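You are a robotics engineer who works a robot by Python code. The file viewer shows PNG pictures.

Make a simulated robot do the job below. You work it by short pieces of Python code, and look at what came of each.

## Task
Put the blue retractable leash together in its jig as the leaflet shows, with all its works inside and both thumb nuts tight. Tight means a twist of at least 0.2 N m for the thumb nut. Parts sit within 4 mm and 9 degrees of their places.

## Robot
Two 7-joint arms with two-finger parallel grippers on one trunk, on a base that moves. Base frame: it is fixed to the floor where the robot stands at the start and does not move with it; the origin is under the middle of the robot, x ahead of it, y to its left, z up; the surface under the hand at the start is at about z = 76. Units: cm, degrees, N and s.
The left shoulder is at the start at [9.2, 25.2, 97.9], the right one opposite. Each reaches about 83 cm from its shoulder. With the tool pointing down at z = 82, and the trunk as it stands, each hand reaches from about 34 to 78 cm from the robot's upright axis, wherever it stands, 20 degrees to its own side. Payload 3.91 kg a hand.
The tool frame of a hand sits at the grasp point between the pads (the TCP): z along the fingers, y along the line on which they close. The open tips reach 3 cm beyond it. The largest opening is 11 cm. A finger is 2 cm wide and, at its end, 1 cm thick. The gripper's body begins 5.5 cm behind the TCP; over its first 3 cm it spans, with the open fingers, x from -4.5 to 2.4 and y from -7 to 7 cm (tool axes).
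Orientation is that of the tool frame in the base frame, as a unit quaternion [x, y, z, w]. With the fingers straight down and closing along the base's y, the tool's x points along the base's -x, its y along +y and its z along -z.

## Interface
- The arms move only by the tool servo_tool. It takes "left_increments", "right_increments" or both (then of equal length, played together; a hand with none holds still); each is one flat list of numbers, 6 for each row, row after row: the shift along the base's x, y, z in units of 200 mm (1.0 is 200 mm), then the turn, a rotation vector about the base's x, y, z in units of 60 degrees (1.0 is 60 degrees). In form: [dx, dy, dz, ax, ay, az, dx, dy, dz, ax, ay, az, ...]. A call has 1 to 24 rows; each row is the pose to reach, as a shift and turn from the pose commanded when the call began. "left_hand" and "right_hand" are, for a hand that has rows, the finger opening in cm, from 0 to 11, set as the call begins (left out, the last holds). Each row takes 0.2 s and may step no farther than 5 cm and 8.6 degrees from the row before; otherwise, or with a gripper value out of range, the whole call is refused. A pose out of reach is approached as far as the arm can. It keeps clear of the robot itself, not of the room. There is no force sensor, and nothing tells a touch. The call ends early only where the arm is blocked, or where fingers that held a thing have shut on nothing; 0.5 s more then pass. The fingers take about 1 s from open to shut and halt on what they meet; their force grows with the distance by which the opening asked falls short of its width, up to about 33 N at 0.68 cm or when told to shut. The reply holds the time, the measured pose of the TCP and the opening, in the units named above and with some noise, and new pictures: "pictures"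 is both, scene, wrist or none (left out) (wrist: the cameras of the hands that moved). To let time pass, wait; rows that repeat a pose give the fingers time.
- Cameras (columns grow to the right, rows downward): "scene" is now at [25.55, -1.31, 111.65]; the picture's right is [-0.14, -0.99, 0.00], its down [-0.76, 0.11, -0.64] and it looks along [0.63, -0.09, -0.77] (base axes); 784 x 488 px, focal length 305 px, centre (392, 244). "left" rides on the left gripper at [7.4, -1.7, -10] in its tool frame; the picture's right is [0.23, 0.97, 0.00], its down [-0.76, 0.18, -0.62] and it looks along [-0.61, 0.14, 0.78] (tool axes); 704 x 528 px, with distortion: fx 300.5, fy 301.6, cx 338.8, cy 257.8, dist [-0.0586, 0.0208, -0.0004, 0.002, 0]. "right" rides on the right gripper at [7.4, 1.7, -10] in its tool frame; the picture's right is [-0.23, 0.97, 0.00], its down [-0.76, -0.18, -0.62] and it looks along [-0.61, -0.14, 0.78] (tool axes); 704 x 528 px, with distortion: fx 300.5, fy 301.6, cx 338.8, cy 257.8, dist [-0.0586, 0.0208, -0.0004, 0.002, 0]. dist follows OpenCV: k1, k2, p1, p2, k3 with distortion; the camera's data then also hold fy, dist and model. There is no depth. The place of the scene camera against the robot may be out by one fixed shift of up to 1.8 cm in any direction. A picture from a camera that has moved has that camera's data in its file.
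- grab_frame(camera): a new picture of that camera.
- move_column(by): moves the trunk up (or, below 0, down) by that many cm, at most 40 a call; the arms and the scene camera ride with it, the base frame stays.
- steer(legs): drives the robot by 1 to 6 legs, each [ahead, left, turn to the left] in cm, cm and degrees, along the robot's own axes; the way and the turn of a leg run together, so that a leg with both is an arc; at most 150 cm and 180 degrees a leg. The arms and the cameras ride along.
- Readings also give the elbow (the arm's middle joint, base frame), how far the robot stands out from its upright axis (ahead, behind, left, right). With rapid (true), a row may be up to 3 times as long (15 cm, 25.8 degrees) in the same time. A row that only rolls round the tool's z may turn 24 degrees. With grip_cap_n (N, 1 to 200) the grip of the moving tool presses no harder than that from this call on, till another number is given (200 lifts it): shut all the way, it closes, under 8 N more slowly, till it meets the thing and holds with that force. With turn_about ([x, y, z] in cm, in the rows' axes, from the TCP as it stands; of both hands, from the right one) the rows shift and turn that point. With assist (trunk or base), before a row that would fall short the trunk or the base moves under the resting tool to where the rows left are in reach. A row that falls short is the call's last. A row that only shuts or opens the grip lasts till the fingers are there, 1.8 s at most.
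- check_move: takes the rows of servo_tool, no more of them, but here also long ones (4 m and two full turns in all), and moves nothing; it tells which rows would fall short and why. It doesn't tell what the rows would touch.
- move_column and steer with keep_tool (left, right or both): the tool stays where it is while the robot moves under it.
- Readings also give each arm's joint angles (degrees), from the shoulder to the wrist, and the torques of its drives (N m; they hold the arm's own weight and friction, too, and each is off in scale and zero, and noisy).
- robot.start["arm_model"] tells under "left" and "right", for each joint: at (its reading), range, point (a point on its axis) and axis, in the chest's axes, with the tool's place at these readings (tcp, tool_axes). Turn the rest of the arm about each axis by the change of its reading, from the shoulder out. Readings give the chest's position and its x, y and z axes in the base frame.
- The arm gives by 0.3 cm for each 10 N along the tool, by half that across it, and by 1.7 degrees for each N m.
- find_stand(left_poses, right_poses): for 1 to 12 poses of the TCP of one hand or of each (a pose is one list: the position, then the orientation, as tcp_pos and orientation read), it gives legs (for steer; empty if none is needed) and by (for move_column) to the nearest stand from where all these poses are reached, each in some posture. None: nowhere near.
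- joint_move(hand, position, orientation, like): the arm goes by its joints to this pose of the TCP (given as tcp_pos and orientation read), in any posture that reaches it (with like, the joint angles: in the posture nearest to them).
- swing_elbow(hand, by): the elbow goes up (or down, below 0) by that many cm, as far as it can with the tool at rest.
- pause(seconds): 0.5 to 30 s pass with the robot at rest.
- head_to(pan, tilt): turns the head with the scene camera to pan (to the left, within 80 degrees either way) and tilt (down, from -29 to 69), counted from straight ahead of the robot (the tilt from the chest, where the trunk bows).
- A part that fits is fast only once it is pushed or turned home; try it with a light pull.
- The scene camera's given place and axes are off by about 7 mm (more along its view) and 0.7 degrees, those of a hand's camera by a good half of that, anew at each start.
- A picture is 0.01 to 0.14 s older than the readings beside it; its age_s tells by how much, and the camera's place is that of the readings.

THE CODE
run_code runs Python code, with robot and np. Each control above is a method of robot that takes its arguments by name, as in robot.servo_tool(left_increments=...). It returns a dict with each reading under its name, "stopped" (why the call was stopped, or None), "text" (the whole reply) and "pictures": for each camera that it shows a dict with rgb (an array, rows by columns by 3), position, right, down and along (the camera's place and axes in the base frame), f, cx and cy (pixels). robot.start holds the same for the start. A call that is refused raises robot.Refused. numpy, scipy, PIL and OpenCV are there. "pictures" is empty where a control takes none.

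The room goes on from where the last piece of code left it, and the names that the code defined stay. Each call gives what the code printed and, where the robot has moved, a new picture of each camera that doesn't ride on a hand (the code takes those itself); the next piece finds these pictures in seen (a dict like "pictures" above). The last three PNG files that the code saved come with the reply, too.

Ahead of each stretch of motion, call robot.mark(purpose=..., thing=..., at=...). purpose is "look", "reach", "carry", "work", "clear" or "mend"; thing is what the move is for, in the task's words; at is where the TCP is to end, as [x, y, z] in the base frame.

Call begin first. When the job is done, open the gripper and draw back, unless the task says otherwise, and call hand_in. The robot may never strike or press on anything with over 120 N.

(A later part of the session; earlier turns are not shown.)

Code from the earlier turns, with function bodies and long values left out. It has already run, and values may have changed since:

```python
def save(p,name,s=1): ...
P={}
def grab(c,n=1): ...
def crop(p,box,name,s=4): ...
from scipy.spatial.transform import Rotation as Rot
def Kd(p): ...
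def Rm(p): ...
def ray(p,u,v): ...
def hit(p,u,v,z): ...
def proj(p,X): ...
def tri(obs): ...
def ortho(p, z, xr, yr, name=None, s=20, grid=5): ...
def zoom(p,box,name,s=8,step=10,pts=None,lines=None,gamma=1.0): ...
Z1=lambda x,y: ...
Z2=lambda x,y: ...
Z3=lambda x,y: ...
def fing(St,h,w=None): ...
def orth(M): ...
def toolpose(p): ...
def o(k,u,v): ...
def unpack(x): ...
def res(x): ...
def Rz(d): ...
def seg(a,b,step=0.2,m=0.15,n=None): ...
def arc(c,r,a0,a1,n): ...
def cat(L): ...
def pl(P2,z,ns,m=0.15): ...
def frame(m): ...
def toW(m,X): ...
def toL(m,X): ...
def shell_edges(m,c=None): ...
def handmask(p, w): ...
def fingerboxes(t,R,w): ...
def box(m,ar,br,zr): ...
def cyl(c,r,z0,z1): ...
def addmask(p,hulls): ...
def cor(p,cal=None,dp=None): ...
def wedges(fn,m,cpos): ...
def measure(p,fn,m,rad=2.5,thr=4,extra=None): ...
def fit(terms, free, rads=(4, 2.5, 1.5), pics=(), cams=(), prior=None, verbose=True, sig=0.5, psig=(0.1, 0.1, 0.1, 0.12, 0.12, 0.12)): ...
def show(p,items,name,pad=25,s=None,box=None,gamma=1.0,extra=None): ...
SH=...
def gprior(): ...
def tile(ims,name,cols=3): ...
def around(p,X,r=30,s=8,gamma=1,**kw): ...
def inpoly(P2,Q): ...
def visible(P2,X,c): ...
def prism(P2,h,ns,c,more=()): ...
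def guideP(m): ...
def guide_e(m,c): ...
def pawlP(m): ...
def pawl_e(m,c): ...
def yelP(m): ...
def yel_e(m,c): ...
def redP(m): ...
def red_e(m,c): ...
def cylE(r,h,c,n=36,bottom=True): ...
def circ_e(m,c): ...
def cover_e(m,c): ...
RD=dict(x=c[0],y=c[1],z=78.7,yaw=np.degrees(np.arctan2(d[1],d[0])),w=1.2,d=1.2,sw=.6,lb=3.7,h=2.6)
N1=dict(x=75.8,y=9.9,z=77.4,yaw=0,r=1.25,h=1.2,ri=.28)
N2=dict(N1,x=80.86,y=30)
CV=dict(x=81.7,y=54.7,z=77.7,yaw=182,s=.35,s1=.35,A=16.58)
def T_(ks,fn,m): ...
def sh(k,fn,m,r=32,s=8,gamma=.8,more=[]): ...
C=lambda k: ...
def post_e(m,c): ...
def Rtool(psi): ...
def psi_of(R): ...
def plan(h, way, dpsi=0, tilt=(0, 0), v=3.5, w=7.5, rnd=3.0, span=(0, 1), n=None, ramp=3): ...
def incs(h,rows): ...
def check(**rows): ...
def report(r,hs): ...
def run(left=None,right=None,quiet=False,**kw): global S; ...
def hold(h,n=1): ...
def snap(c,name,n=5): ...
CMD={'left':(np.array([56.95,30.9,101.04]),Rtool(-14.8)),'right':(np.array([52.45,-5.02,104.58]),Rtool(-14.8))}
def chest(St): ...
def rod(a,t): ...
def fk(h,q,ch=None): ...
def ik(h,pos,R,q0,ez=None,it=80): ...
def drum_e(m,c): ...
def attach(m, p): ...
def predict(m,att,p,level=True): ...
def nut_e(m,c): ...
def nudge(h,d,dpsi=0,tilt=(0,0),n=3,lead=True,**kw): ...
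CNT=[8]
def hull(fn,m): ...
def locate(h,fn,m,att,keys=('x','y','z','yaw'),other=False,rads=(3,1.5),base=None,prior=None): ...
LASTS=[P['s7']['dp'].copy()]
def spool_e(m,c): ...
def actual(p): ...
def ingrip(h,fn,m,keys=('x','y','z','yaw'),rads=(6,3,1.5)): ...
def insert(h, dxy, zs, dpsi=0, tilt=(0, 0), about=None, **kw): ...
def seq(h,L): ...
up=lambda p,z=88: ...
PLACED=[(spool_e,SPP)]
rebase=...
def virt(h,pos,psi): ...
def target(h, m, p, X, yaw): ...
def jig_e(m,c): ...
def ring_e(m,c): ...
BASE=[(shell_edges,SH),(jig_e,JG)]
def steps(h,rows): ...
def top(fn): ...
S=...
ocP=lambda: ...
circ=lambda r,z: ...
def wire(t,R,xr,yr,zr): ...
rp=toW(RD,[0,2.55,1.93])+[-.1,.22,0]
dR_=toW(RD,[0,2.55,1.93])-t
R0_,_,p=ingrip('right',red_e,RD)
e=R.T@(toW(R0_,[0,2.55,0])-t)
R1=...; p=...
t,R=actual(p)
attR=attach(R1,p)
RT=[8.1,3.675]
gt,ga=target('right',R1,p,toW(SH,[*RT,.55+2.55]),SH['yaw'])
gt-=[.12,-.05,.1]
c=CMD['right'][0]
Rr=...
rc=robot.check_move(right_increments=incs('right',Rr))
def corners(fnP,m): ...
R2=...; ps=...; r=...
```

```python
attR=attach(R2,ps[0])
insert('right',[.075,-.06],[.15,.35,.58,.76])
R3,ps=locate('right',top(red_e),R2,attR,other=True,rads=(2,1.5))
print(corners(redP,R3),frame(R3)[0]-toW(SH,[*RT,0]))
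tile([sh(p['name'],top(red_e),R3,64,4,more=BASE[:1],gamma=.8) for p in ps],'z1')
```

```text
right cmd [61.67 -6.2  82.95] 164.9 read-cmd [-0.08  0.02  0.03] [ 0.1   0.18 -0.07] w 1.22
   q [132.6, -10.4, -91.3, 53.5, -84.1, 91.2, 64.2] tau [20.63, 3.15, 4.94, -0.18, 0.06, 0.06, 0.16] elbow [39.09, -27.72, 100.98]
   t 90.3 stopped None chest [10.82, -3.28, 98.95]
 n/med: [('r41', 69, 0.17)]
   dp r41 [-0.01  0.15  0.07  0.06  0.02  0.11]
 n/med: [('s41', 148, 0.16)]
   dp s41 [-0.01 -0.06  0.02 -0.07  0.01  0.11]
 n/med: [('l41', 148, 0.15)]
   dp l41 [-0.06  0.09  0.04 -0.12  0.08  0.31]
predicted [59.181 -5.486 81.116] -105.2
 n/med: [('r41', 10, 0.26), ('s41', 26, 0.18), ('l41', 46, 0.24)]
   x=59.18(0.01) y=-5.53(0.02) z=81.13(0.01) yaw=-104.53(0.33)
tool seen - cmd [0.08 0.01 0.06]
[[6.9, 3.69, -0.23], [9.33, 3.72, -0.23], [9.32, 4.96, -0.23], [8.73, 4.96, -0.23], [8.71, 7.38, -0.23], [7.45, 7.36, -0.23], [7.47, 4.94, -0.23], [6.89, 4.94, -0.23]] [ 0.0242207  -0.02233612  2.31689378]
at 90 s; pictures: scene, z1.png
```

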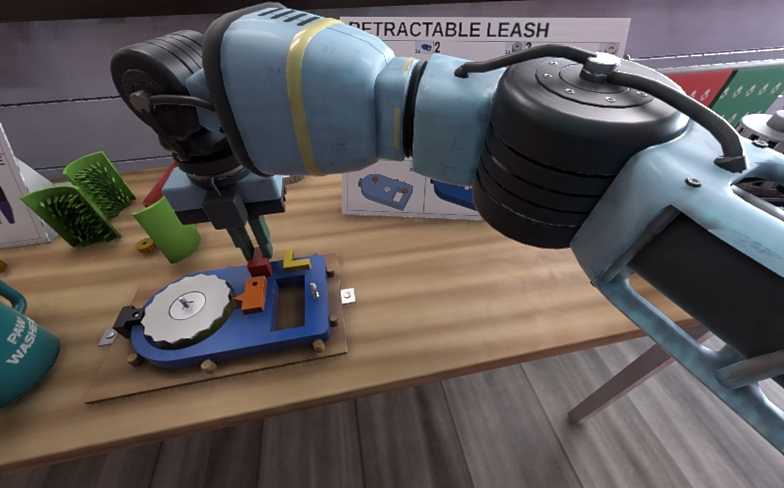

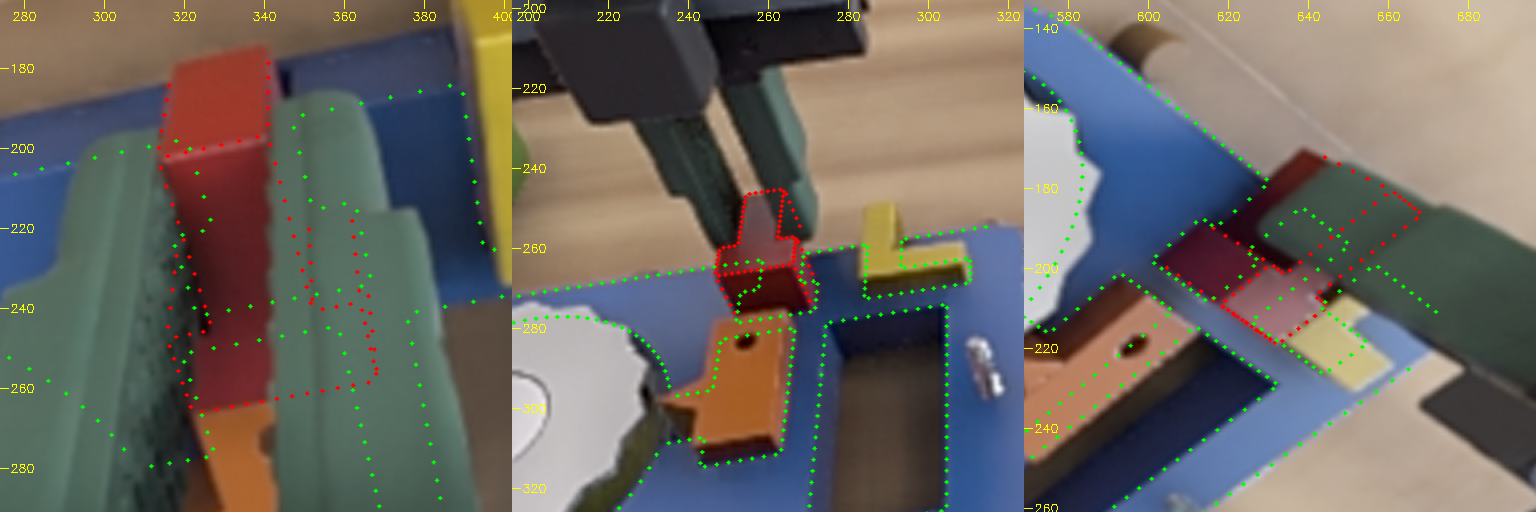

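```python
insert('right',[-.01,.01],[.4,.9,1.22,1.37])
R4,ps=locate('right',top(red_e),R3,attR,other=True,rads=(2,1.5))
print(corners(redP,R4),frame(R4)[0]-toW(SH,[*RT,0]))
tile([sh(p['name'],top(red_e),R4,64,4,more=BASE[:1],gamma=.8) for p in ps],'z1')
# plan the stands for the cover and the nuts
U=np.array([np.cos(np.radians(-15)),np.sin(np.radians(-15)),0]);V=np.array([-U[1],U[0],0])
CH0=chest(S);b=np.array([*S['robot x, y, heading'][:2],0]);u0,v0=b@U,b@V;print(u0,v0)
cp=toW(CV,[15.15,0,1.6]);cq=toW(SH,[15.15,0,3.0]);s1=toW(SH,[0,0,4.3]);s2=toW(SH,[15.2,-1,4.3]);n1=toW(N1,[0,0,1.7]);n2=toW(N2,[0,0,1.7])
for (u,v),L in[((4,32),[('left','cover',cp,92)]),((8,32),[('left','cover',cp,92)]),((8,14),[('left','cq',cq,164.9),('left','n2',n2,60),('left','n1',n1,60),('right','n1',n1,-60),('left','s1',s1,60),('left','s2',s2,60),('right','s2',s2,-60),('right','s1',s1,-60)])]:
    CH=(CH0[0]+U*(u-u0)+V*(v-v0),CH0[1])
    for h,nm,pos,a in L:
        q,e,mg=ik(h,pos,Rtool(a),[135,20,-95,90,-80,85,-50],101);print((u,v),h,nm,q.round(0),round(e,3),round(mg))
CH=CH0
```

```text
right cmd [61.66 -6.19 81.58] 164.9 read-cmd [ 0.01 -0.08  0.05] [ 0.1   0.18 -0.07] w 1.22
   q [131.4, -10.3, -92.0, 53.9, -84.8, 90.1, 64.4] tau [20.3, 2.44, 5.25, -0.63, 0.2, 0.12, 0.06] elbow [39.49, -27.54, 100.22]
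   t 91.3 stopped None chest [10.82, -3.28, 98.95]
 n/med: [('r42', 58, 0.21)]
   dp r42 [-0.02  0.12 -0.05  0.09 -0.02  0.14]
 n/med: [('s42', 143, 0.16)]
   dp s42 [-0.02 -0.06  0.02 -0.07  0.02  0.1 ]
 n/med: [('l42', 136, 0.17)]
   dp l42 [-0.05  0.08 -0.   -0.15  0.08  0.27]
predicted [59.191 -5.48  79.814] -105.21
 n/med: [('r42', 6, 0.44), ('s42', 19, 0.16), ('l42', 34, 0.24)]
   x=59.19(0.01) y=-5.51(0.02) z=79.82(0.02) yaw=-104.12(0.71)
tool seen - cmd [0.09 0.01 0.13]
[[6.88, 3.68, -1.54], [9.31, 3.72, -1.54], [9.29, 4.97, -1.54], [8.7, 4.96, -1.54], [8.66, 7.38, -1.54], [7.4, 7.36, -1.54], [7.44, 4.94, -1.54], [6.86, 4.93, -1.54]] [ 0.02782515 -0.0020277   1.00629903]
3.5733316363564454 -0.16062694859259813
(4, 32) left cover [ 147.   73. -112.  116.  -86.   85.  -31.] 0.0 23
(8, 32) left cover [ 156.   78. -121.  124.  -87.   85.  -28.] 0.0 14
(8, 14) left cq [133.  -5. -91.  82. -84.  89.  86.] 0.0 18
(8, 14) left n2 [ 136.   47. -104.   76.  -82.   84.  -78.] 0.0 31
(8, 14) left n1 [ 134.   25. -101.   75.  -82.   84.  -56.] 0.0 31
(8, 14) right n1 [ 140.  -37. -172.   20.   -0.   76.  -98.] 0.109 -25
(8, 14) left s1 [133.  21. -89. 106. -84.  92. -20.] 0.0 23
(8, 14) left s2 [132.  -4. -89.  84. -85.  92. -17.] 0.0 19
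(8, 14) right s2 [133.  33. -89. 115. -84.  91. -53.] 0.0 24
(8, 14) right s1 [132.   7. -89.  94. -84.  92. -47.] 0.0 23
at 91 s; pictures: scene, z1.png
```

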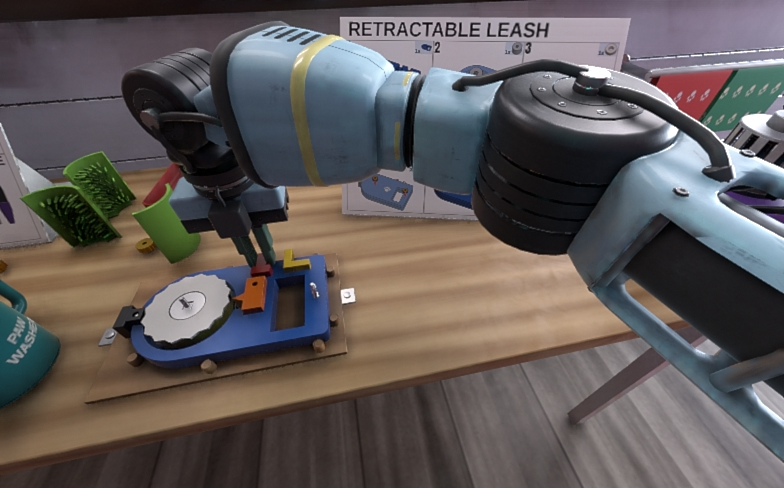

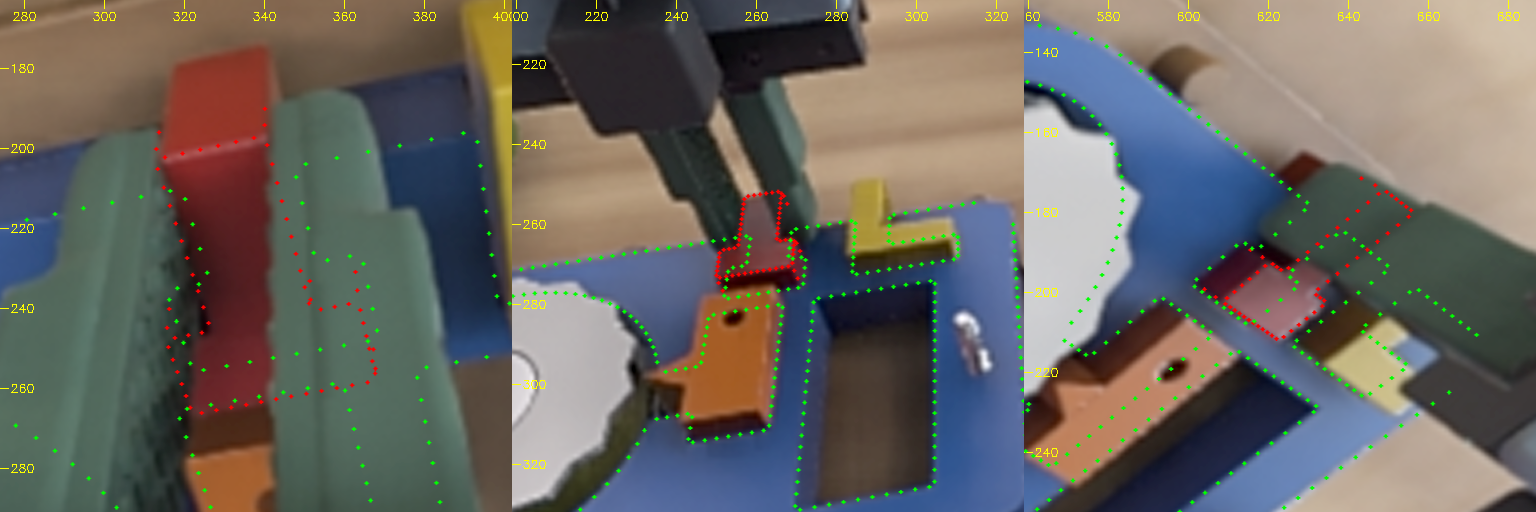

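```python
RDP=dict(R4,yaw=SH['yaw']);PLACED.append((red_e,RDP))
fin=np.array([45,-33,99.]);print(proj(virt('right',fin,145),[toW(SH,[15.2,-1,3]),toW(SH,[0,0,3]),toW(SH,[-6,0,3])]))
park=fin-U*(8-u0)-V*(14-v0);c=CMD['right'][0];print(park)
Rr=hold('right')+plan('right',[[c[0],c[1],90],park],dpsi=-20,rnd=5,span=(.2,1),v=4);print(len(Rr))
rc=robot.check_move(right_increments=incs('right',Rr));print(rc['text'])
if 'every row' in rc['text']:
    robot.mark(purpose="clear",thing="red brake button",at=park.tolist())
    r=run(right=Rr,right_hand=2.4)
    for c_,n in[('left','l43'),('scene','s43')]: snap(c_,n,8)
    CNT[0]=44
    for k in['l43','s43']: fit([(P[k],shell_edges,SH,ocP())],[],rads=(4,2,1.5),pics=[P[k]])
    for nm,(fn,m) in zip(['spool','guide','pawl','yellow','red'],PLACED):
        f=fn if nm=='spool' else top(fn);M=dict(m)
        fit(T_(['l43','s43'],f,M),[(M,['x','y','z','yaw'])],rads=(2,1.5),verbose=False);print(nm,toL(SH,frame(M)[0]).round(2),round(M['yaw']-SH['yaw'],1))
    zoom(P['l43'],(440,110,704,300),'z1',5,20);zoom(P['s43'],(100,235,350,380),'z2',6,20)
```

```text
[[153.22069085 232.90875779]
 [ 75.99076324 281.01692739]
 [ 53.8032163  298.29334112]]
[ 37.05912676 -45.53240921  99.        ]
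18
every row is in reach
right cmd [ 37.06 -45.53  99.  ] 144.9 read-cmd [ 0.03  0.02 -0.04] [ 0.03 -0.03  0.04] w 2.41
   q [148.4, 65.5, -79.2, 112.0, -69.2, 113.7, 72.0] tau [12.64, -2.97, 5.44, -2.21, 0.13, 0.29, 0.2] elbow [13.07, -59.86, 104.29]
   t 95.7 stopped None chest [10.92, -3.26, 99.12]
 n/med: [('l43', 161, 0.15)]
   dp l43 [-0.07  0.1  -0.02 -0.2   0.1   0.31]
 n/med: [('s43', 146, 0.08)]
   dp s43 [-0.03 -0.1   0.08 -0.08  0.05  0.13]
spool [-0.02  0.09  1.05] 151.9
guide [-5.75  0.01  0.99] 0.1
pawl [7.66 1.82 1.02] 0.1
yellow [11.14  3.84  1.01] 0.4
red [8.1  3.7  1.01] 0.4
at 96 s; pictures: scene, z1.png, z2.png
```

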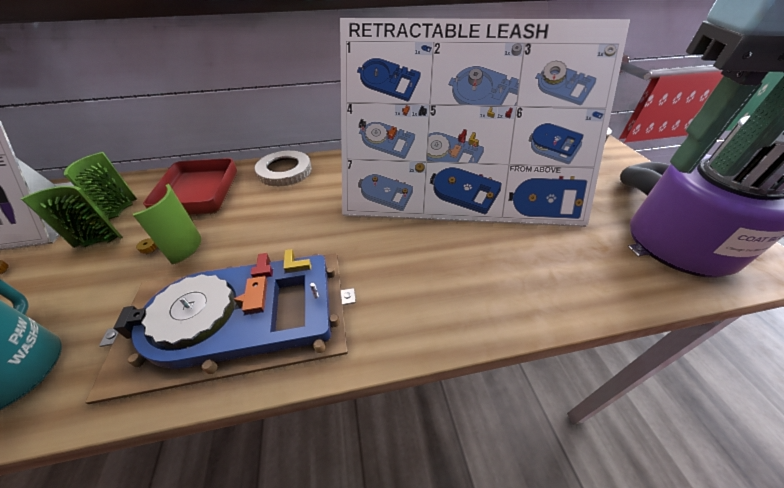

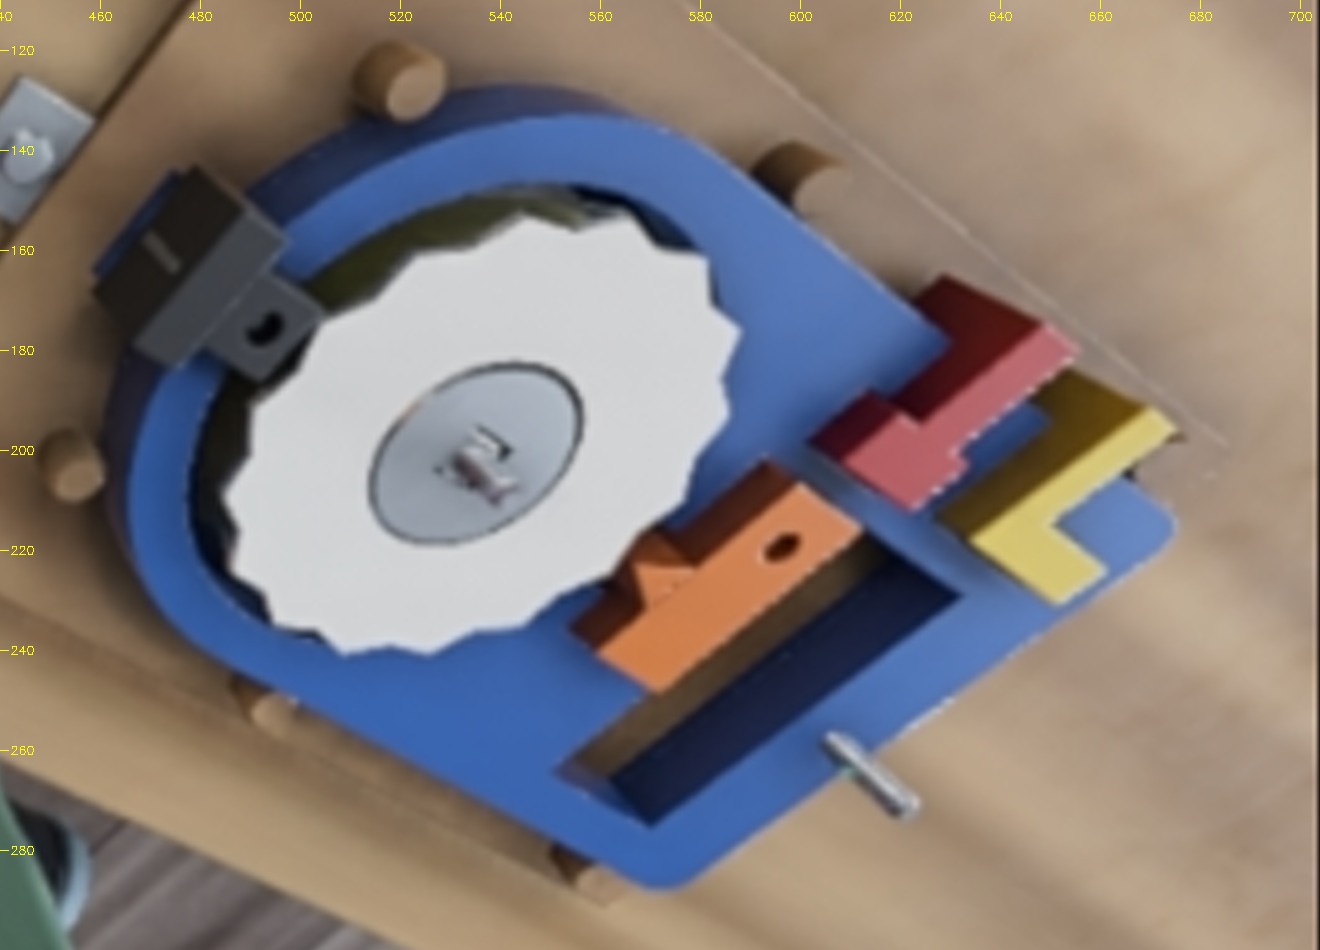

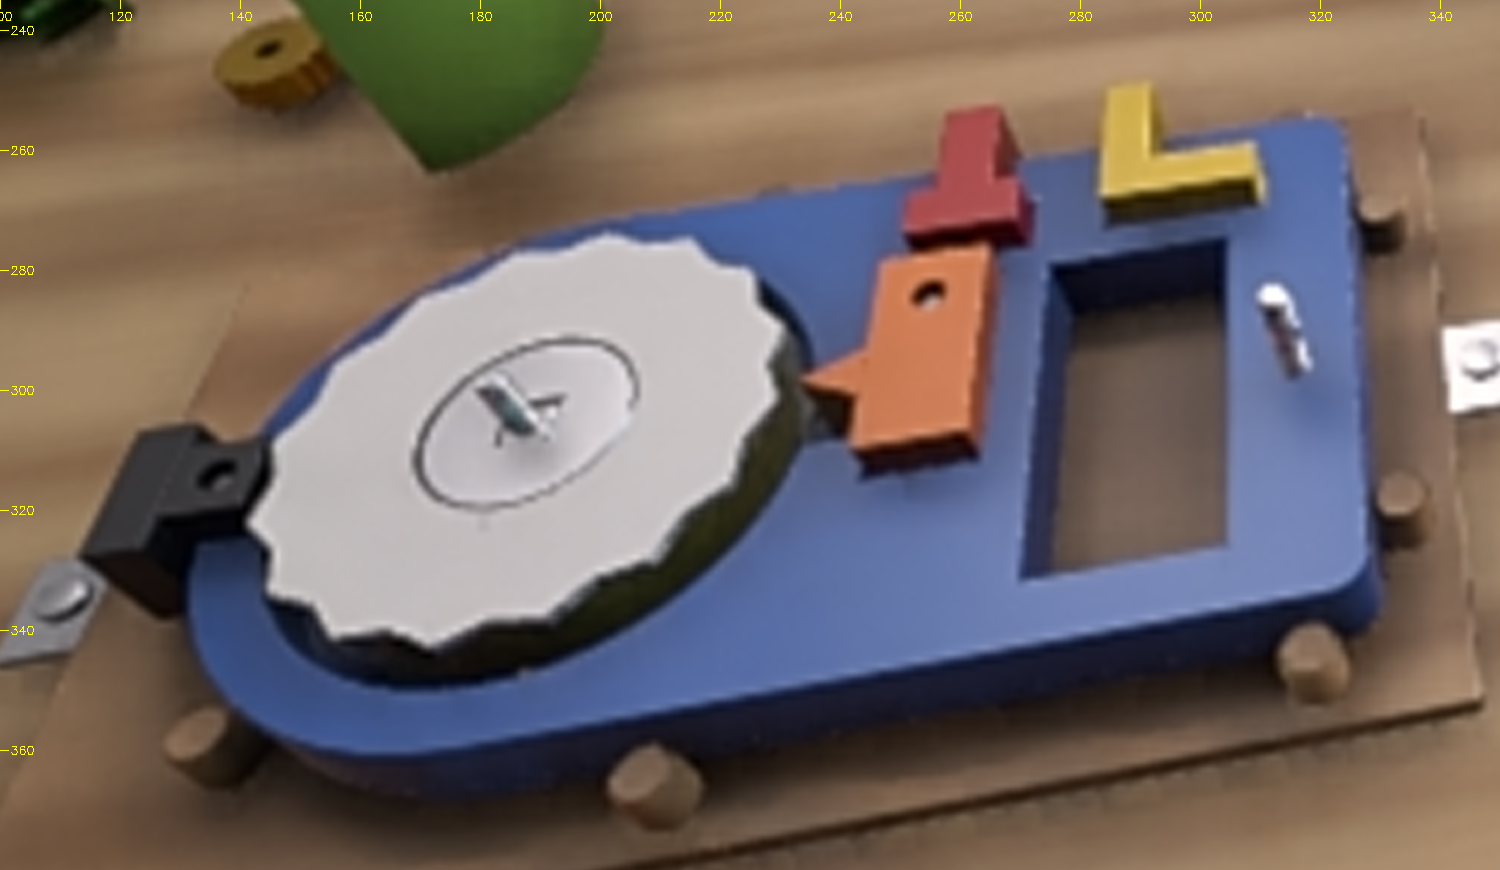

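```python
robot.mark(purpose="reach",thing="cover",at=cp.tolist())
r=robot.head_to(pan=15,tilt=47);S=r
old=S;r=robot.steer(legs=[[0.3,32,0]]);print(r['robot x, y, heading'],r['head pan, tilt'])
def rebase2(r,old):
    rebase(r,old);n=CNT[0];CNT[0]+=1;out={}
    for h in['left','right']:
        p=snap(h,h[0]+str(n));t,R=toolpose(p);tf,Rf,_,_=fk(h,r[h+'_joint angles'])
        pos=(t+tf+np.array(r[h+'_tcp_pos']))/3;pos[2]=CMD[h][0][2];pos=.85*pos+.15*CMD[h][0]
        dy=np.mean([np.degrees((x*CMD[h][1].inv()).as_rotvec()[2]) for x in(Rot.from_matrix(R),Rot.from_matrix(Rf),Rot.from_quat(r[h+'_orientation']))])
        CMD[h]=(pos,Rot.from_euler('z',dy*.6,degrees=True)*CMD[h][1]);out[h]=p;print(h,pos.round(2),round(psi_of(CMD[h][1]),2))
    out['scene']=snap('scene','s%d'%n);return out
O=rebase2(r,old)
show(O['left'],[(cover_e,CV)],'z1',box=(0,0,704,380),s=2);
```

```text
[11.82, 30.04, -15.0] [15.1, 46.9]
left cmd [68.41 55.12 96.  ] 179.51 read-cmd [ 0.14 -0.17 -0.18] [-0.   -0.   -0.32] w 4.6
   q [156.4, 66.5, -97.7, 102.8, -73.9, 106.2, 52.0] tau [13.68, -6.73, 7.26, -1.04, -0.13, 0.05, -0.03] elbow [48.52, 76.54, 105.47]
right cmd [ 45.47 -14.41  99.  ] 144.9 read-cmd [ 0.09 -0.09  0.1 ] [0.17 0.05 0.08] w 2.41
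   q [148.4, 65.4, -79.3, 111.7, -69.2, 113.8, 72.0] tau [12.79, -2.06, 5.61, -2.32, 0.21, 0.1, 0.1] elbow [21.57, -28.96, 104.54]
   t 100.5 stopped None chest [19.3, 27.77, 99.08]
left [68.47 54.96 96.  ] 179.36
right [ 45.54 -14.58  99.  ] 144.9
at 100 s; pictures: scene, z1.png
```

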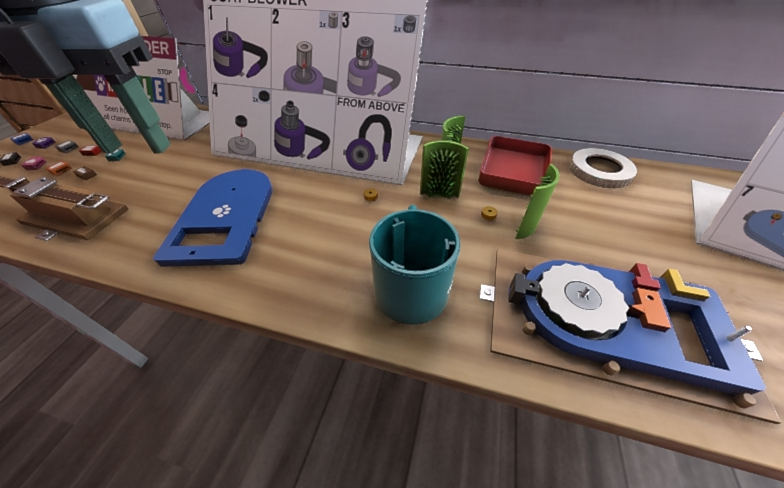

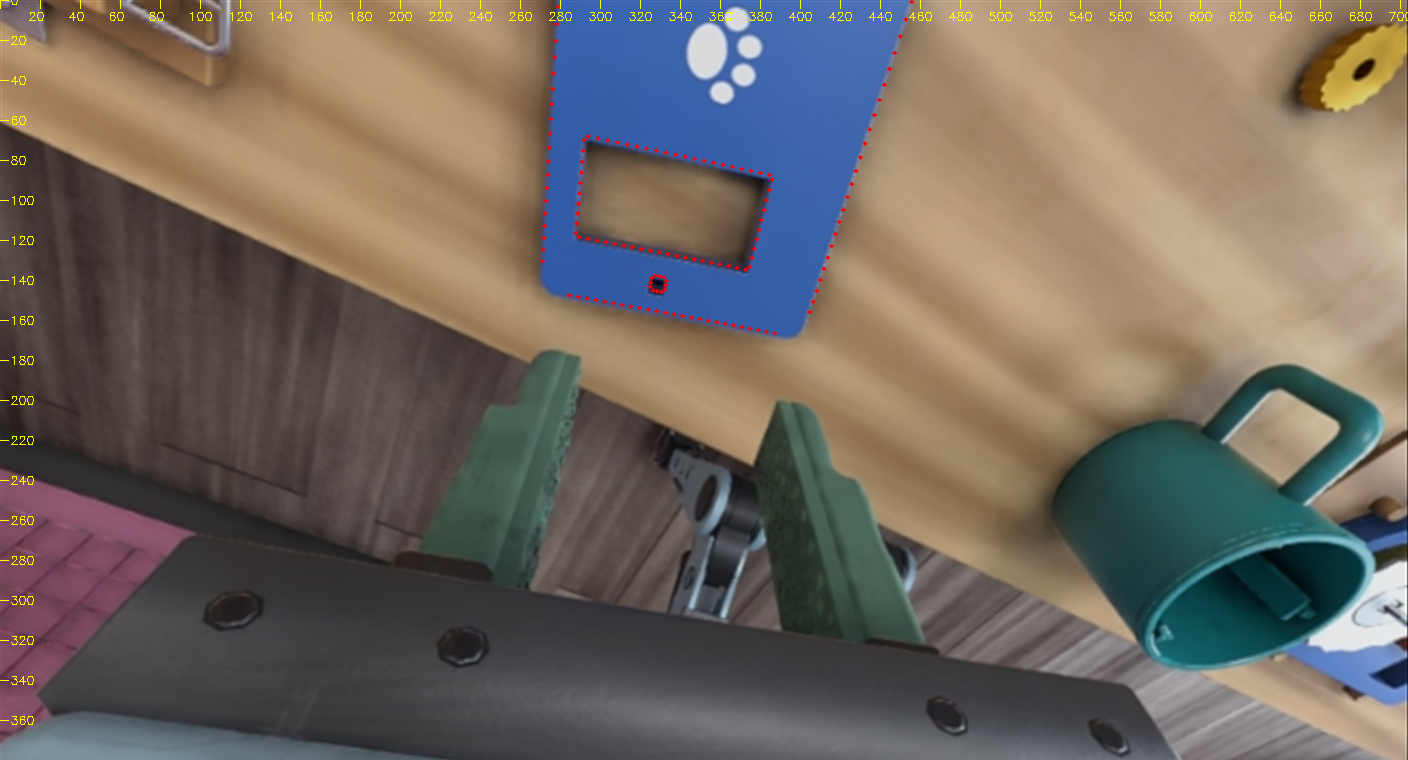

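```python
Lr=plan('left',[[cp[0]-.05,cp[1],86],[cp[0]-.05,cp[1],81.2]],dpsi=CV['yaw']-90-179.36,span=(0,.9),w=8.2);print(len(Lr),steps('left',Lr))
rc=robot.check_move(left_increments=incs('left',Lr));print(rc['text'])
if 'every row' in rc['text']:
    r=run(left=Lr)
    p=snap('left','l45');CNT[0]=46
    fit([(O['scene'],shell_edges,SH,ocP()),(O['scene'],cover_e,CV)],[],rads=(4,2,1.5),pics=[O['scene']])
    fit([(p,cover_e,CV),(O['left'],cover_e,CV)],[],rads=(6,3,1.5),pics=[p,O['left']])
    def cover_e(m,c):
        Ro=m['Ro'];s=m['s'];s1=m['s1'];A=m['A'];g=m
        L=[arc([0,0,0],Ro,92,268,40),seg([0,-Ro,0],[A-1.2,-Ro,0],n=30),seg([A,-Ro+1.2,0],[A,Ro-1.2,0],n=25),seg([0,Ro,0],[A-1.2,Ro,0],n=30)]
        L+=pl([(g['h0'],g['hb0']),(g['h1'],g['hb0']),(g['h1'],g['hb1']),(g['h0'],g['hb1'])],0,[10,20,10,20])
        L+=pl([(15.2+s,-1-s),(15.2+s,-1+s),(15.2-s,-1+s),(15.2-s,-1-s)],0,[3]*4)+pl([(s1,-s1),(s1,s1),(-s1,s1),(-s1,-s1)],0,[3]*4)
        return cat(L)
    CV.update({k:SH[k] for k in['Ro','h0','h1','hb0','hb1']},h=1.5)
    fit(T_(['l3','s3','l4','s7','l11','l45',O['left']['name'],O['scene']['name']],cover_e,CV),[(CV,['x','y','z','yaw','Ro','A','h0','h1','hb0','hb1','s','s1'])],rads=(2,1.5),pics=[p,O['left']])
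    t,R=actual(p);print('tool-cmd',t-CMD['left'][0],toW(CV,[15.17,0,0])-t)
    show(p,[(cover_e,CV)],'z1',box=(0,0,704,380),s=2)
    tile([around(P[k],toW(CV,X),20,9,gamma=.7) for k,X in[('l11',[0,0,0]),('l45',[15.2,-1,0]),('l45',[0,0,0]),('l4',[15.2,-1,0])]],'z2',4)
```

```text
15 (np.float64(1.28), np.float64(7.58))
every row is in reach
left cmd [66.46 54.3  81.2 ] 92.02 read-cmd [ 0.11  0.09 -0.15] [ 0.08  0.24 -0.07] w 4.6
   q [141.2, 72.7, -103.0, 115.5, -85.8, 88.9, -30.9] tau [12.16, -3.28, 7.59, 0.2, -0.12, -0.09, -0.06] elbow [47.11, 78.36, 100.38]
   t 103.9 stopped None chest [19.3, 27.87, 99.17]
 n/med: [('s44', 140, 0.13), ('s44', 209, 0.13)]
   dp s44 [-0.01  0.04 -0.05  0.01 -0.05 -0.01]
 n/med: [('l45', 122, 0.17), ('l44', 139, 0.11)]
   dp l45 [-0.01 -0.12 -0.08  0.05 -0.02  0.07]
   dp l44 [ 0.1  -0.01 -0.03  0.   -0.08  0.09]
 n/med: [('l3', 137, 0.1), ('s3', 209, 0.08), ('l4', 154, 0.16), ('s7', 208, 0.11), ('l11', 56, 0.13), ('l45', 122, 0.13), ('l44', 139, 0.12), ('s44', 209, 0.13)]
   x=81.64(0.01) y=54.83(0.01) z=77.76(0.01) yaw=181.99(0.04) Ro=6.40(0.00) A=16.50(0.01) h0=9.79(0.01) h1=13.78(0.01) hb0=-4.98(0.01) hb1=2.99(0.01) s=0.37(0.01) s1=0.33(0.01)
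   dp l45 [-0.02 -0.1  -0.05 -0.04 -0.01  0.03]
   dp l44 [ 0.12 -0.01 -0.02 -0.01 -0.05  0.06]
tool-cmd [ 0.00575088  0.08795327 -0.14526642] [ 0.01733968 -0.08488516 -3.29505203]
at 104 s; pictures: scene, z1.png, z2.png
```

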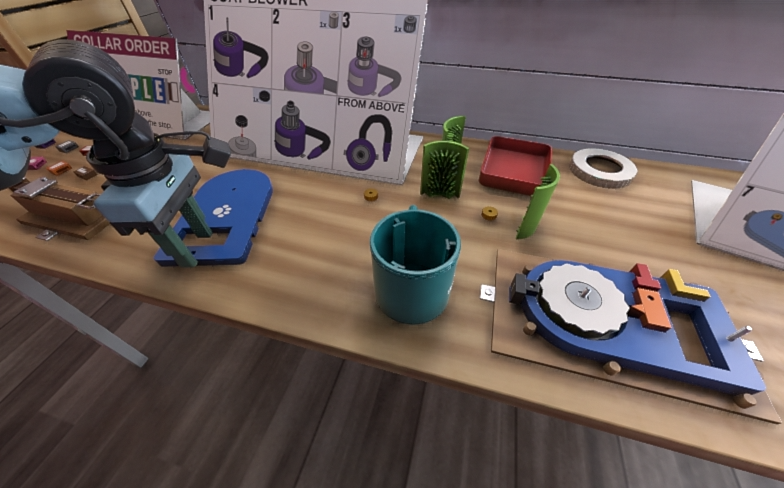

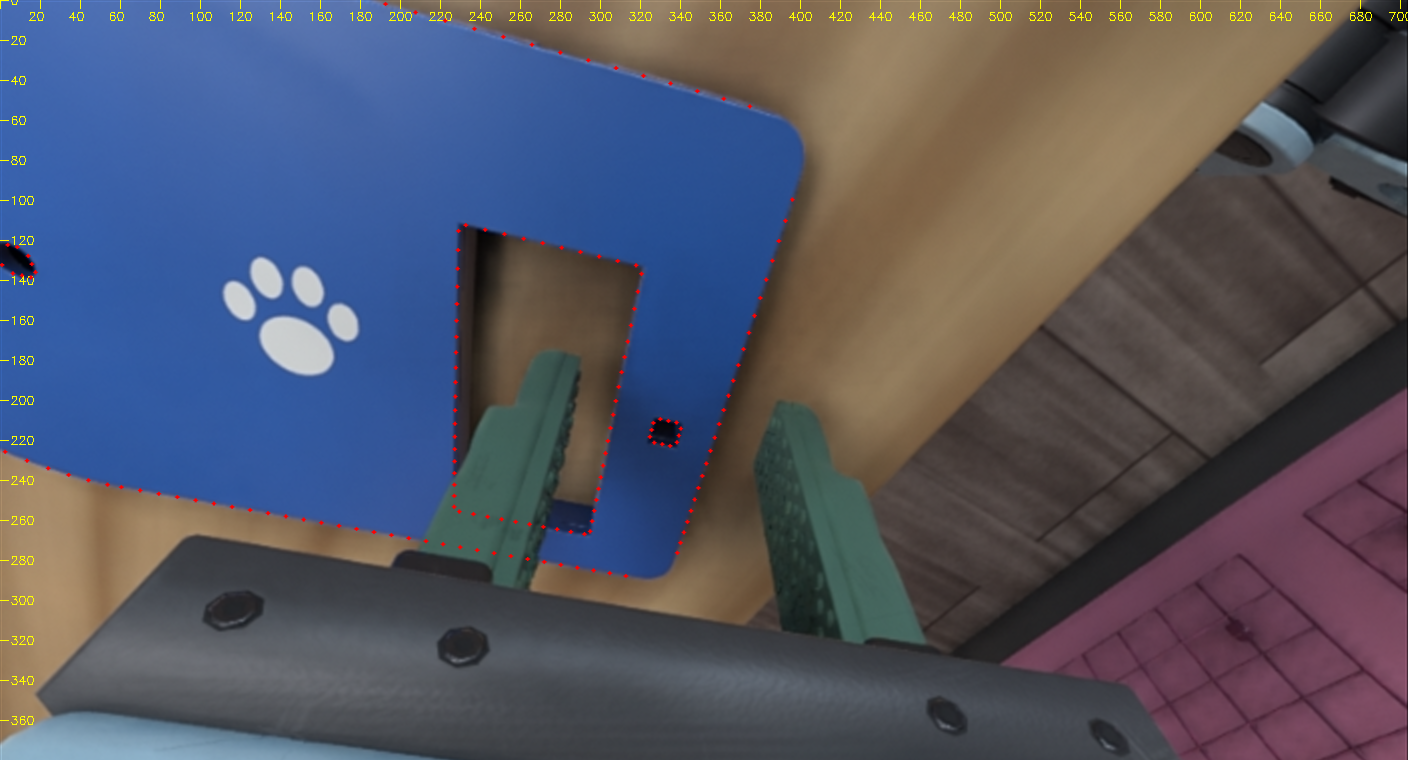

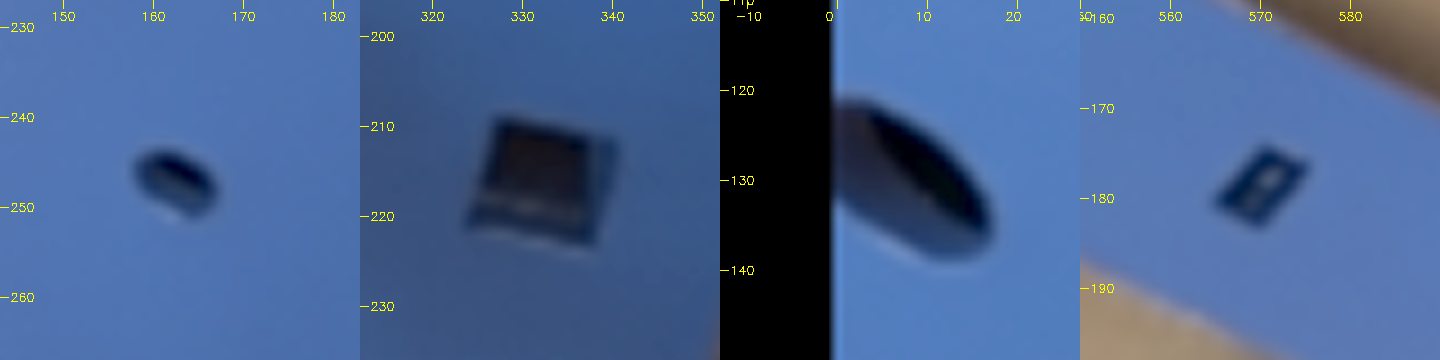

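```python
def cover_e(m,c):
    Ro=m['Ro'];s=m['s'];A=m['A'];g=m
    L=[arc([0,0,0],Ro,92,268,40),seg([0,-Ro,0],[A-1.2,-Ro,0],n=30),seg([A,-Ro+1.2,0],[A,Ro-1.2,0],n=25),seg([0,Ro,0],[A-1.2,Ro,0],n=30)]
    L+=pl([(g['h0'],g['hb0']),(g['h1'],g['hb0']),(g['h1'],g['hb1']),(g['h0'],g['hb1'])],0,[10,20,10,20])
    L+=pl([(15.2+s,-1-s),(15.2+s,-1+s),(15.2-s,-1+s),(15.2-s,-1-s)],0,[3]*4)+[arc([0,0,0],m['s1'],0,340,18)]
    return cat(L)
CV['s1']=.36
nudge('left',[.02,-.08,-1.85],n=3,quiet=True)
r=run(left=hold('left'),left_hand=0,grip_cap_n=200)
C1,attC,p=ingrip('left',cover_e,CV,keys=('x','y','z','yaw','rx','ry'))
if 2.3<r['left_grip_width']<2.9:
    robot.mark(purpose="carry",thing="cover",at=cq.tolist())
    c=CMD['left'][0]
    r=run(left=plan('left',[[c[0],c[1],94]],dpsi=20,span=(.3,1),v=2.2))
    p=snap('left','l47');ps=snap('scene','s47');ps['dp']=O['scene']['dp'].copy();CNT[0]=48
    C2=predict(C1,attC,p,level=False);print(C2['rx'],C2['ry'])
    fit([(p,cover_e,C2)],[(C2,['x','y','z','yaw','rx','ry'])],rads=(8,4,2,1.5))
    tile([show(p,[(cover_e,C2)],None,box=(0,0,450,320),s=2),show(ps,[(cover_e,C2)],None,box=(0,0,320,320),s=2)],'z1')
```

```text
left cmd [66.48 54.22 79.35] 92.02 read-cmd [ 0.05 -0.08 -0.11] [ 0.08  0.24 -0.07] w 2.66
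   q [138.9, 72.6, -103.7, 115.5, -87.6, 86.6, -30.7] tau [12.5, -3.12, 7.56, 0.02, 0.15, -0.06, -0.06] elbow [47.54, 78.48, 99.67]
   t 105.6 stopped None chest [19.31, 27.88, 99.17]
 n/med: [('l46', 78, 0.14)]
   x=81.66(0.00) y=54.75(0.01) z=77.86(0.03) yaw=182.01(0.07) rx=0.04(0.21) ry=0.06(0.14)
in tool [  0.005 -15.168   1.457] yaw-psi 89.88
left cmd [66.48 54.22 94.  ] 112.02 read-cmd [ 0.    0.11 -0.05] [-0.03  0.16 -0.16] w 2.66
   q [152.7, 69.0, -94.9, 109.2, -74.4, 105.1, -11.4] tau [13.28, -6.3, 7.52, -1.32, -0.15, 0.03, -0.07] elbow [47.71, 77.61, 104.29]
   t 107.9 stopped None chest [19.31, 27.88, 99.19]
0.005839212189663627 0.17747644780553834
 n/med: [('l47', 72, 0.12)]
   x=80.42(0.01) y=59.92(0.01) z=92.42(0.03) yaw=-158.45(0.08) rx=0.10(0.17) ry=0.06(0.18)
at 108 s; pictures: scene, z1.png
```

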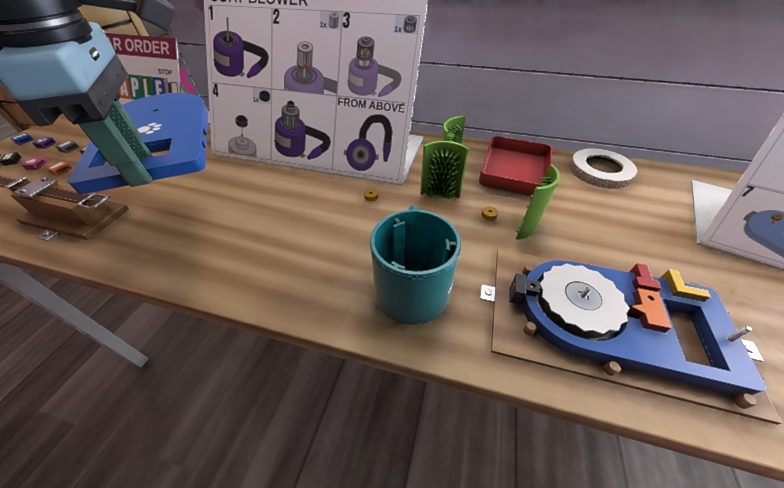

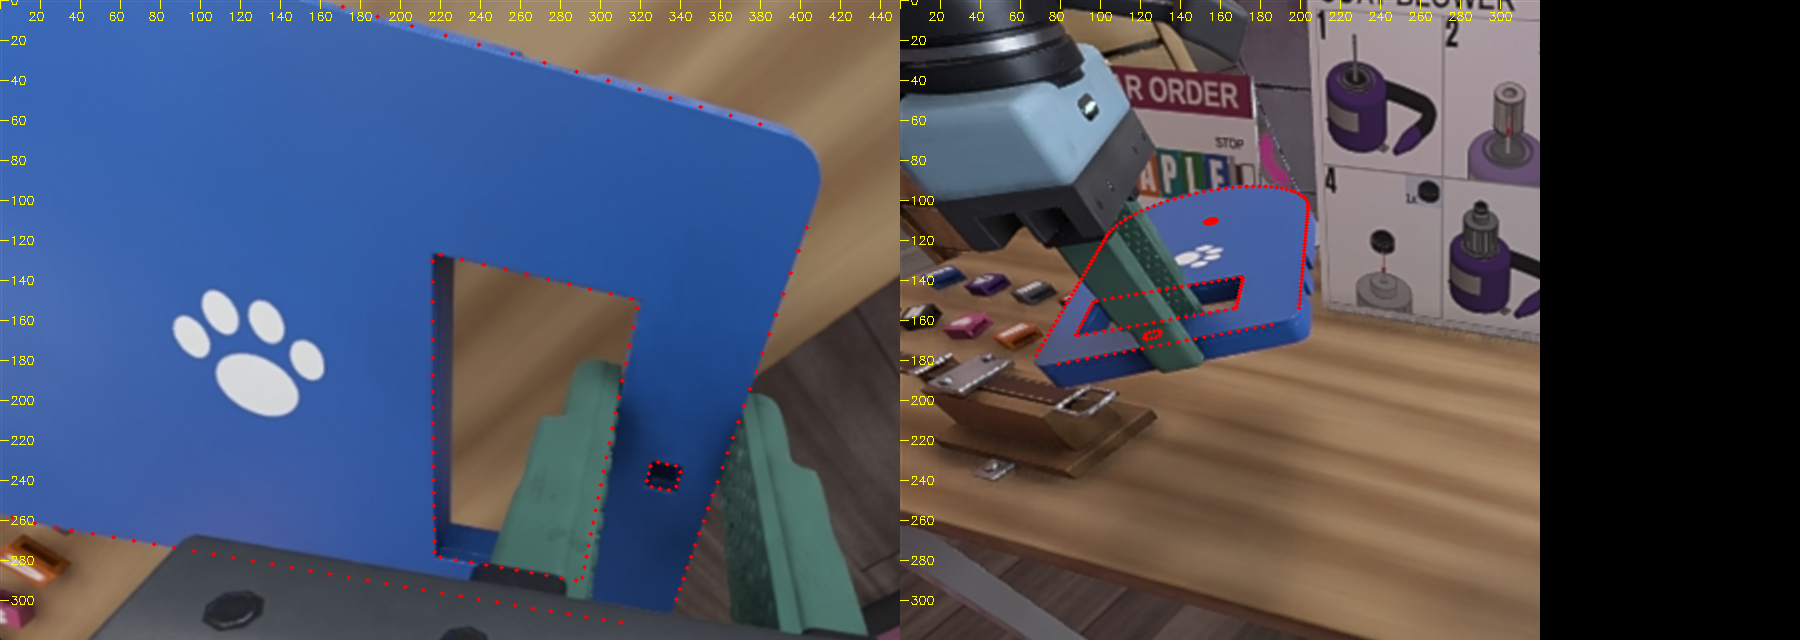

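```python
attC=attach(C2,P['l47'])
old=S;r=robot.steer(legs=[[4,-18,0]]);print(r['robot x, y, heading'],r['head pan, tilt'])
O=rebase2(r,old)
for k in['scene','right']: fit([(O[k],shell_edges,SH,ocP())],[],rads=(5,2.5,1.5),pics=[O[k]])
REF=dict(O)
PEG=[]
for u,v in[(275,76),(389,46),(473.5,54),(470,141),(402,174),(310,192),(289,175),(267,110)]:
    X=hit(C('r3'),u,v,77.85);PEG.append(dict(x=X[0],y=X[1],z=77.85,yaw=0,r=.55))
print([toL(SH,frame(m)[0]).round(2).tolist() for m in PEG])
print(toL(SH,tri([(C('r3'),389,46),(C('r19'),499,151.5),(C('l3'),24,36.5)])[0]))
shellhull=toW(SH,np.r_[arc([0,0,0],6.4,90,270,20)[0],arc([15.7,5.6,0],.8,0,90,5)[0],arc([15.7,-5.6,0],.8,-90,0,5)[0]])
def peg_e(m,c): return arc([0,0,0],m['r'],0,345,24)
tile([show(O['scene'],[(shell_edges,SH)]+[(peg_e,m) for m in PEG[:6]],None,s=3),show(O['right'],[(shell_edges,SH)]+[(peg_e,m) for m in PEG[2:]],None,s=3)],'z1')
show(P['r26'],[(peg_e,m) for m in PEG[2:]],'z2',box=(0,0,704,300),s=2);
```

```text
[11.56, 11.42, -14.5] [15.1, 46.9]
left cmd [66.   36.05 94.  ] 112.52 read-cmd [-0.29 -0.1  -0.21] [-0.19  0.13 -0.59] w 2.66
   q [152.7, 69.0, -94.9, 109.2, -74.5, 105.0, -11.5] tau [13.02, -5.52, 7.68, -1.18, -0.13, -0.1, -0.04] elbow [47.2, 59.0, 104.31]
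right cmd [ 45.66 -32.93  99.  ] 145.4 read-cmd [-0.65  0.01  0.12] [ 0.06  0.08 -0.31] w 2.41
   q [148.3, 65.4, -79.3, 111.8, -69.3, 113.7, 72.0] tau [13.7, -2.8, 5.57, -2.07, 0.07, 0.2, 0.18] elbow [21.33, -47.07, 104.52]
   t 110.2 stopped None chest [18.63, 9.54, 99.14]
left [65.78 36.02 94.  ] 112.14
right [ 45.09 -32.86  99.  ] 145.16
 n/med: [('s48', 157, 0.12)]
   dp s48 [ 0.04  0.07 -0.02 -0.09  0.04  0.14]
 n/med: [('r48', 141, 0.13)]
   dp r48 [ 0.09 -0.03  0.05  0.04 -0.07  0.14]
[[15.22, -7.07, -0.96], [2.95, -7.07, -0.96], [-5.55, -4.56, -0.96], [-5.51, 4.55, -0.96], [2.97, 7.05, -0.96], [15.24, 6.93, -0.96], [17.25, 4.01, -0.96], [17.26, -4.03, -0.96]]
[ 3.06533358 -7.11499472 -1.01185738]
at 110 s; pictures: scene, z1.png, z2.png
```

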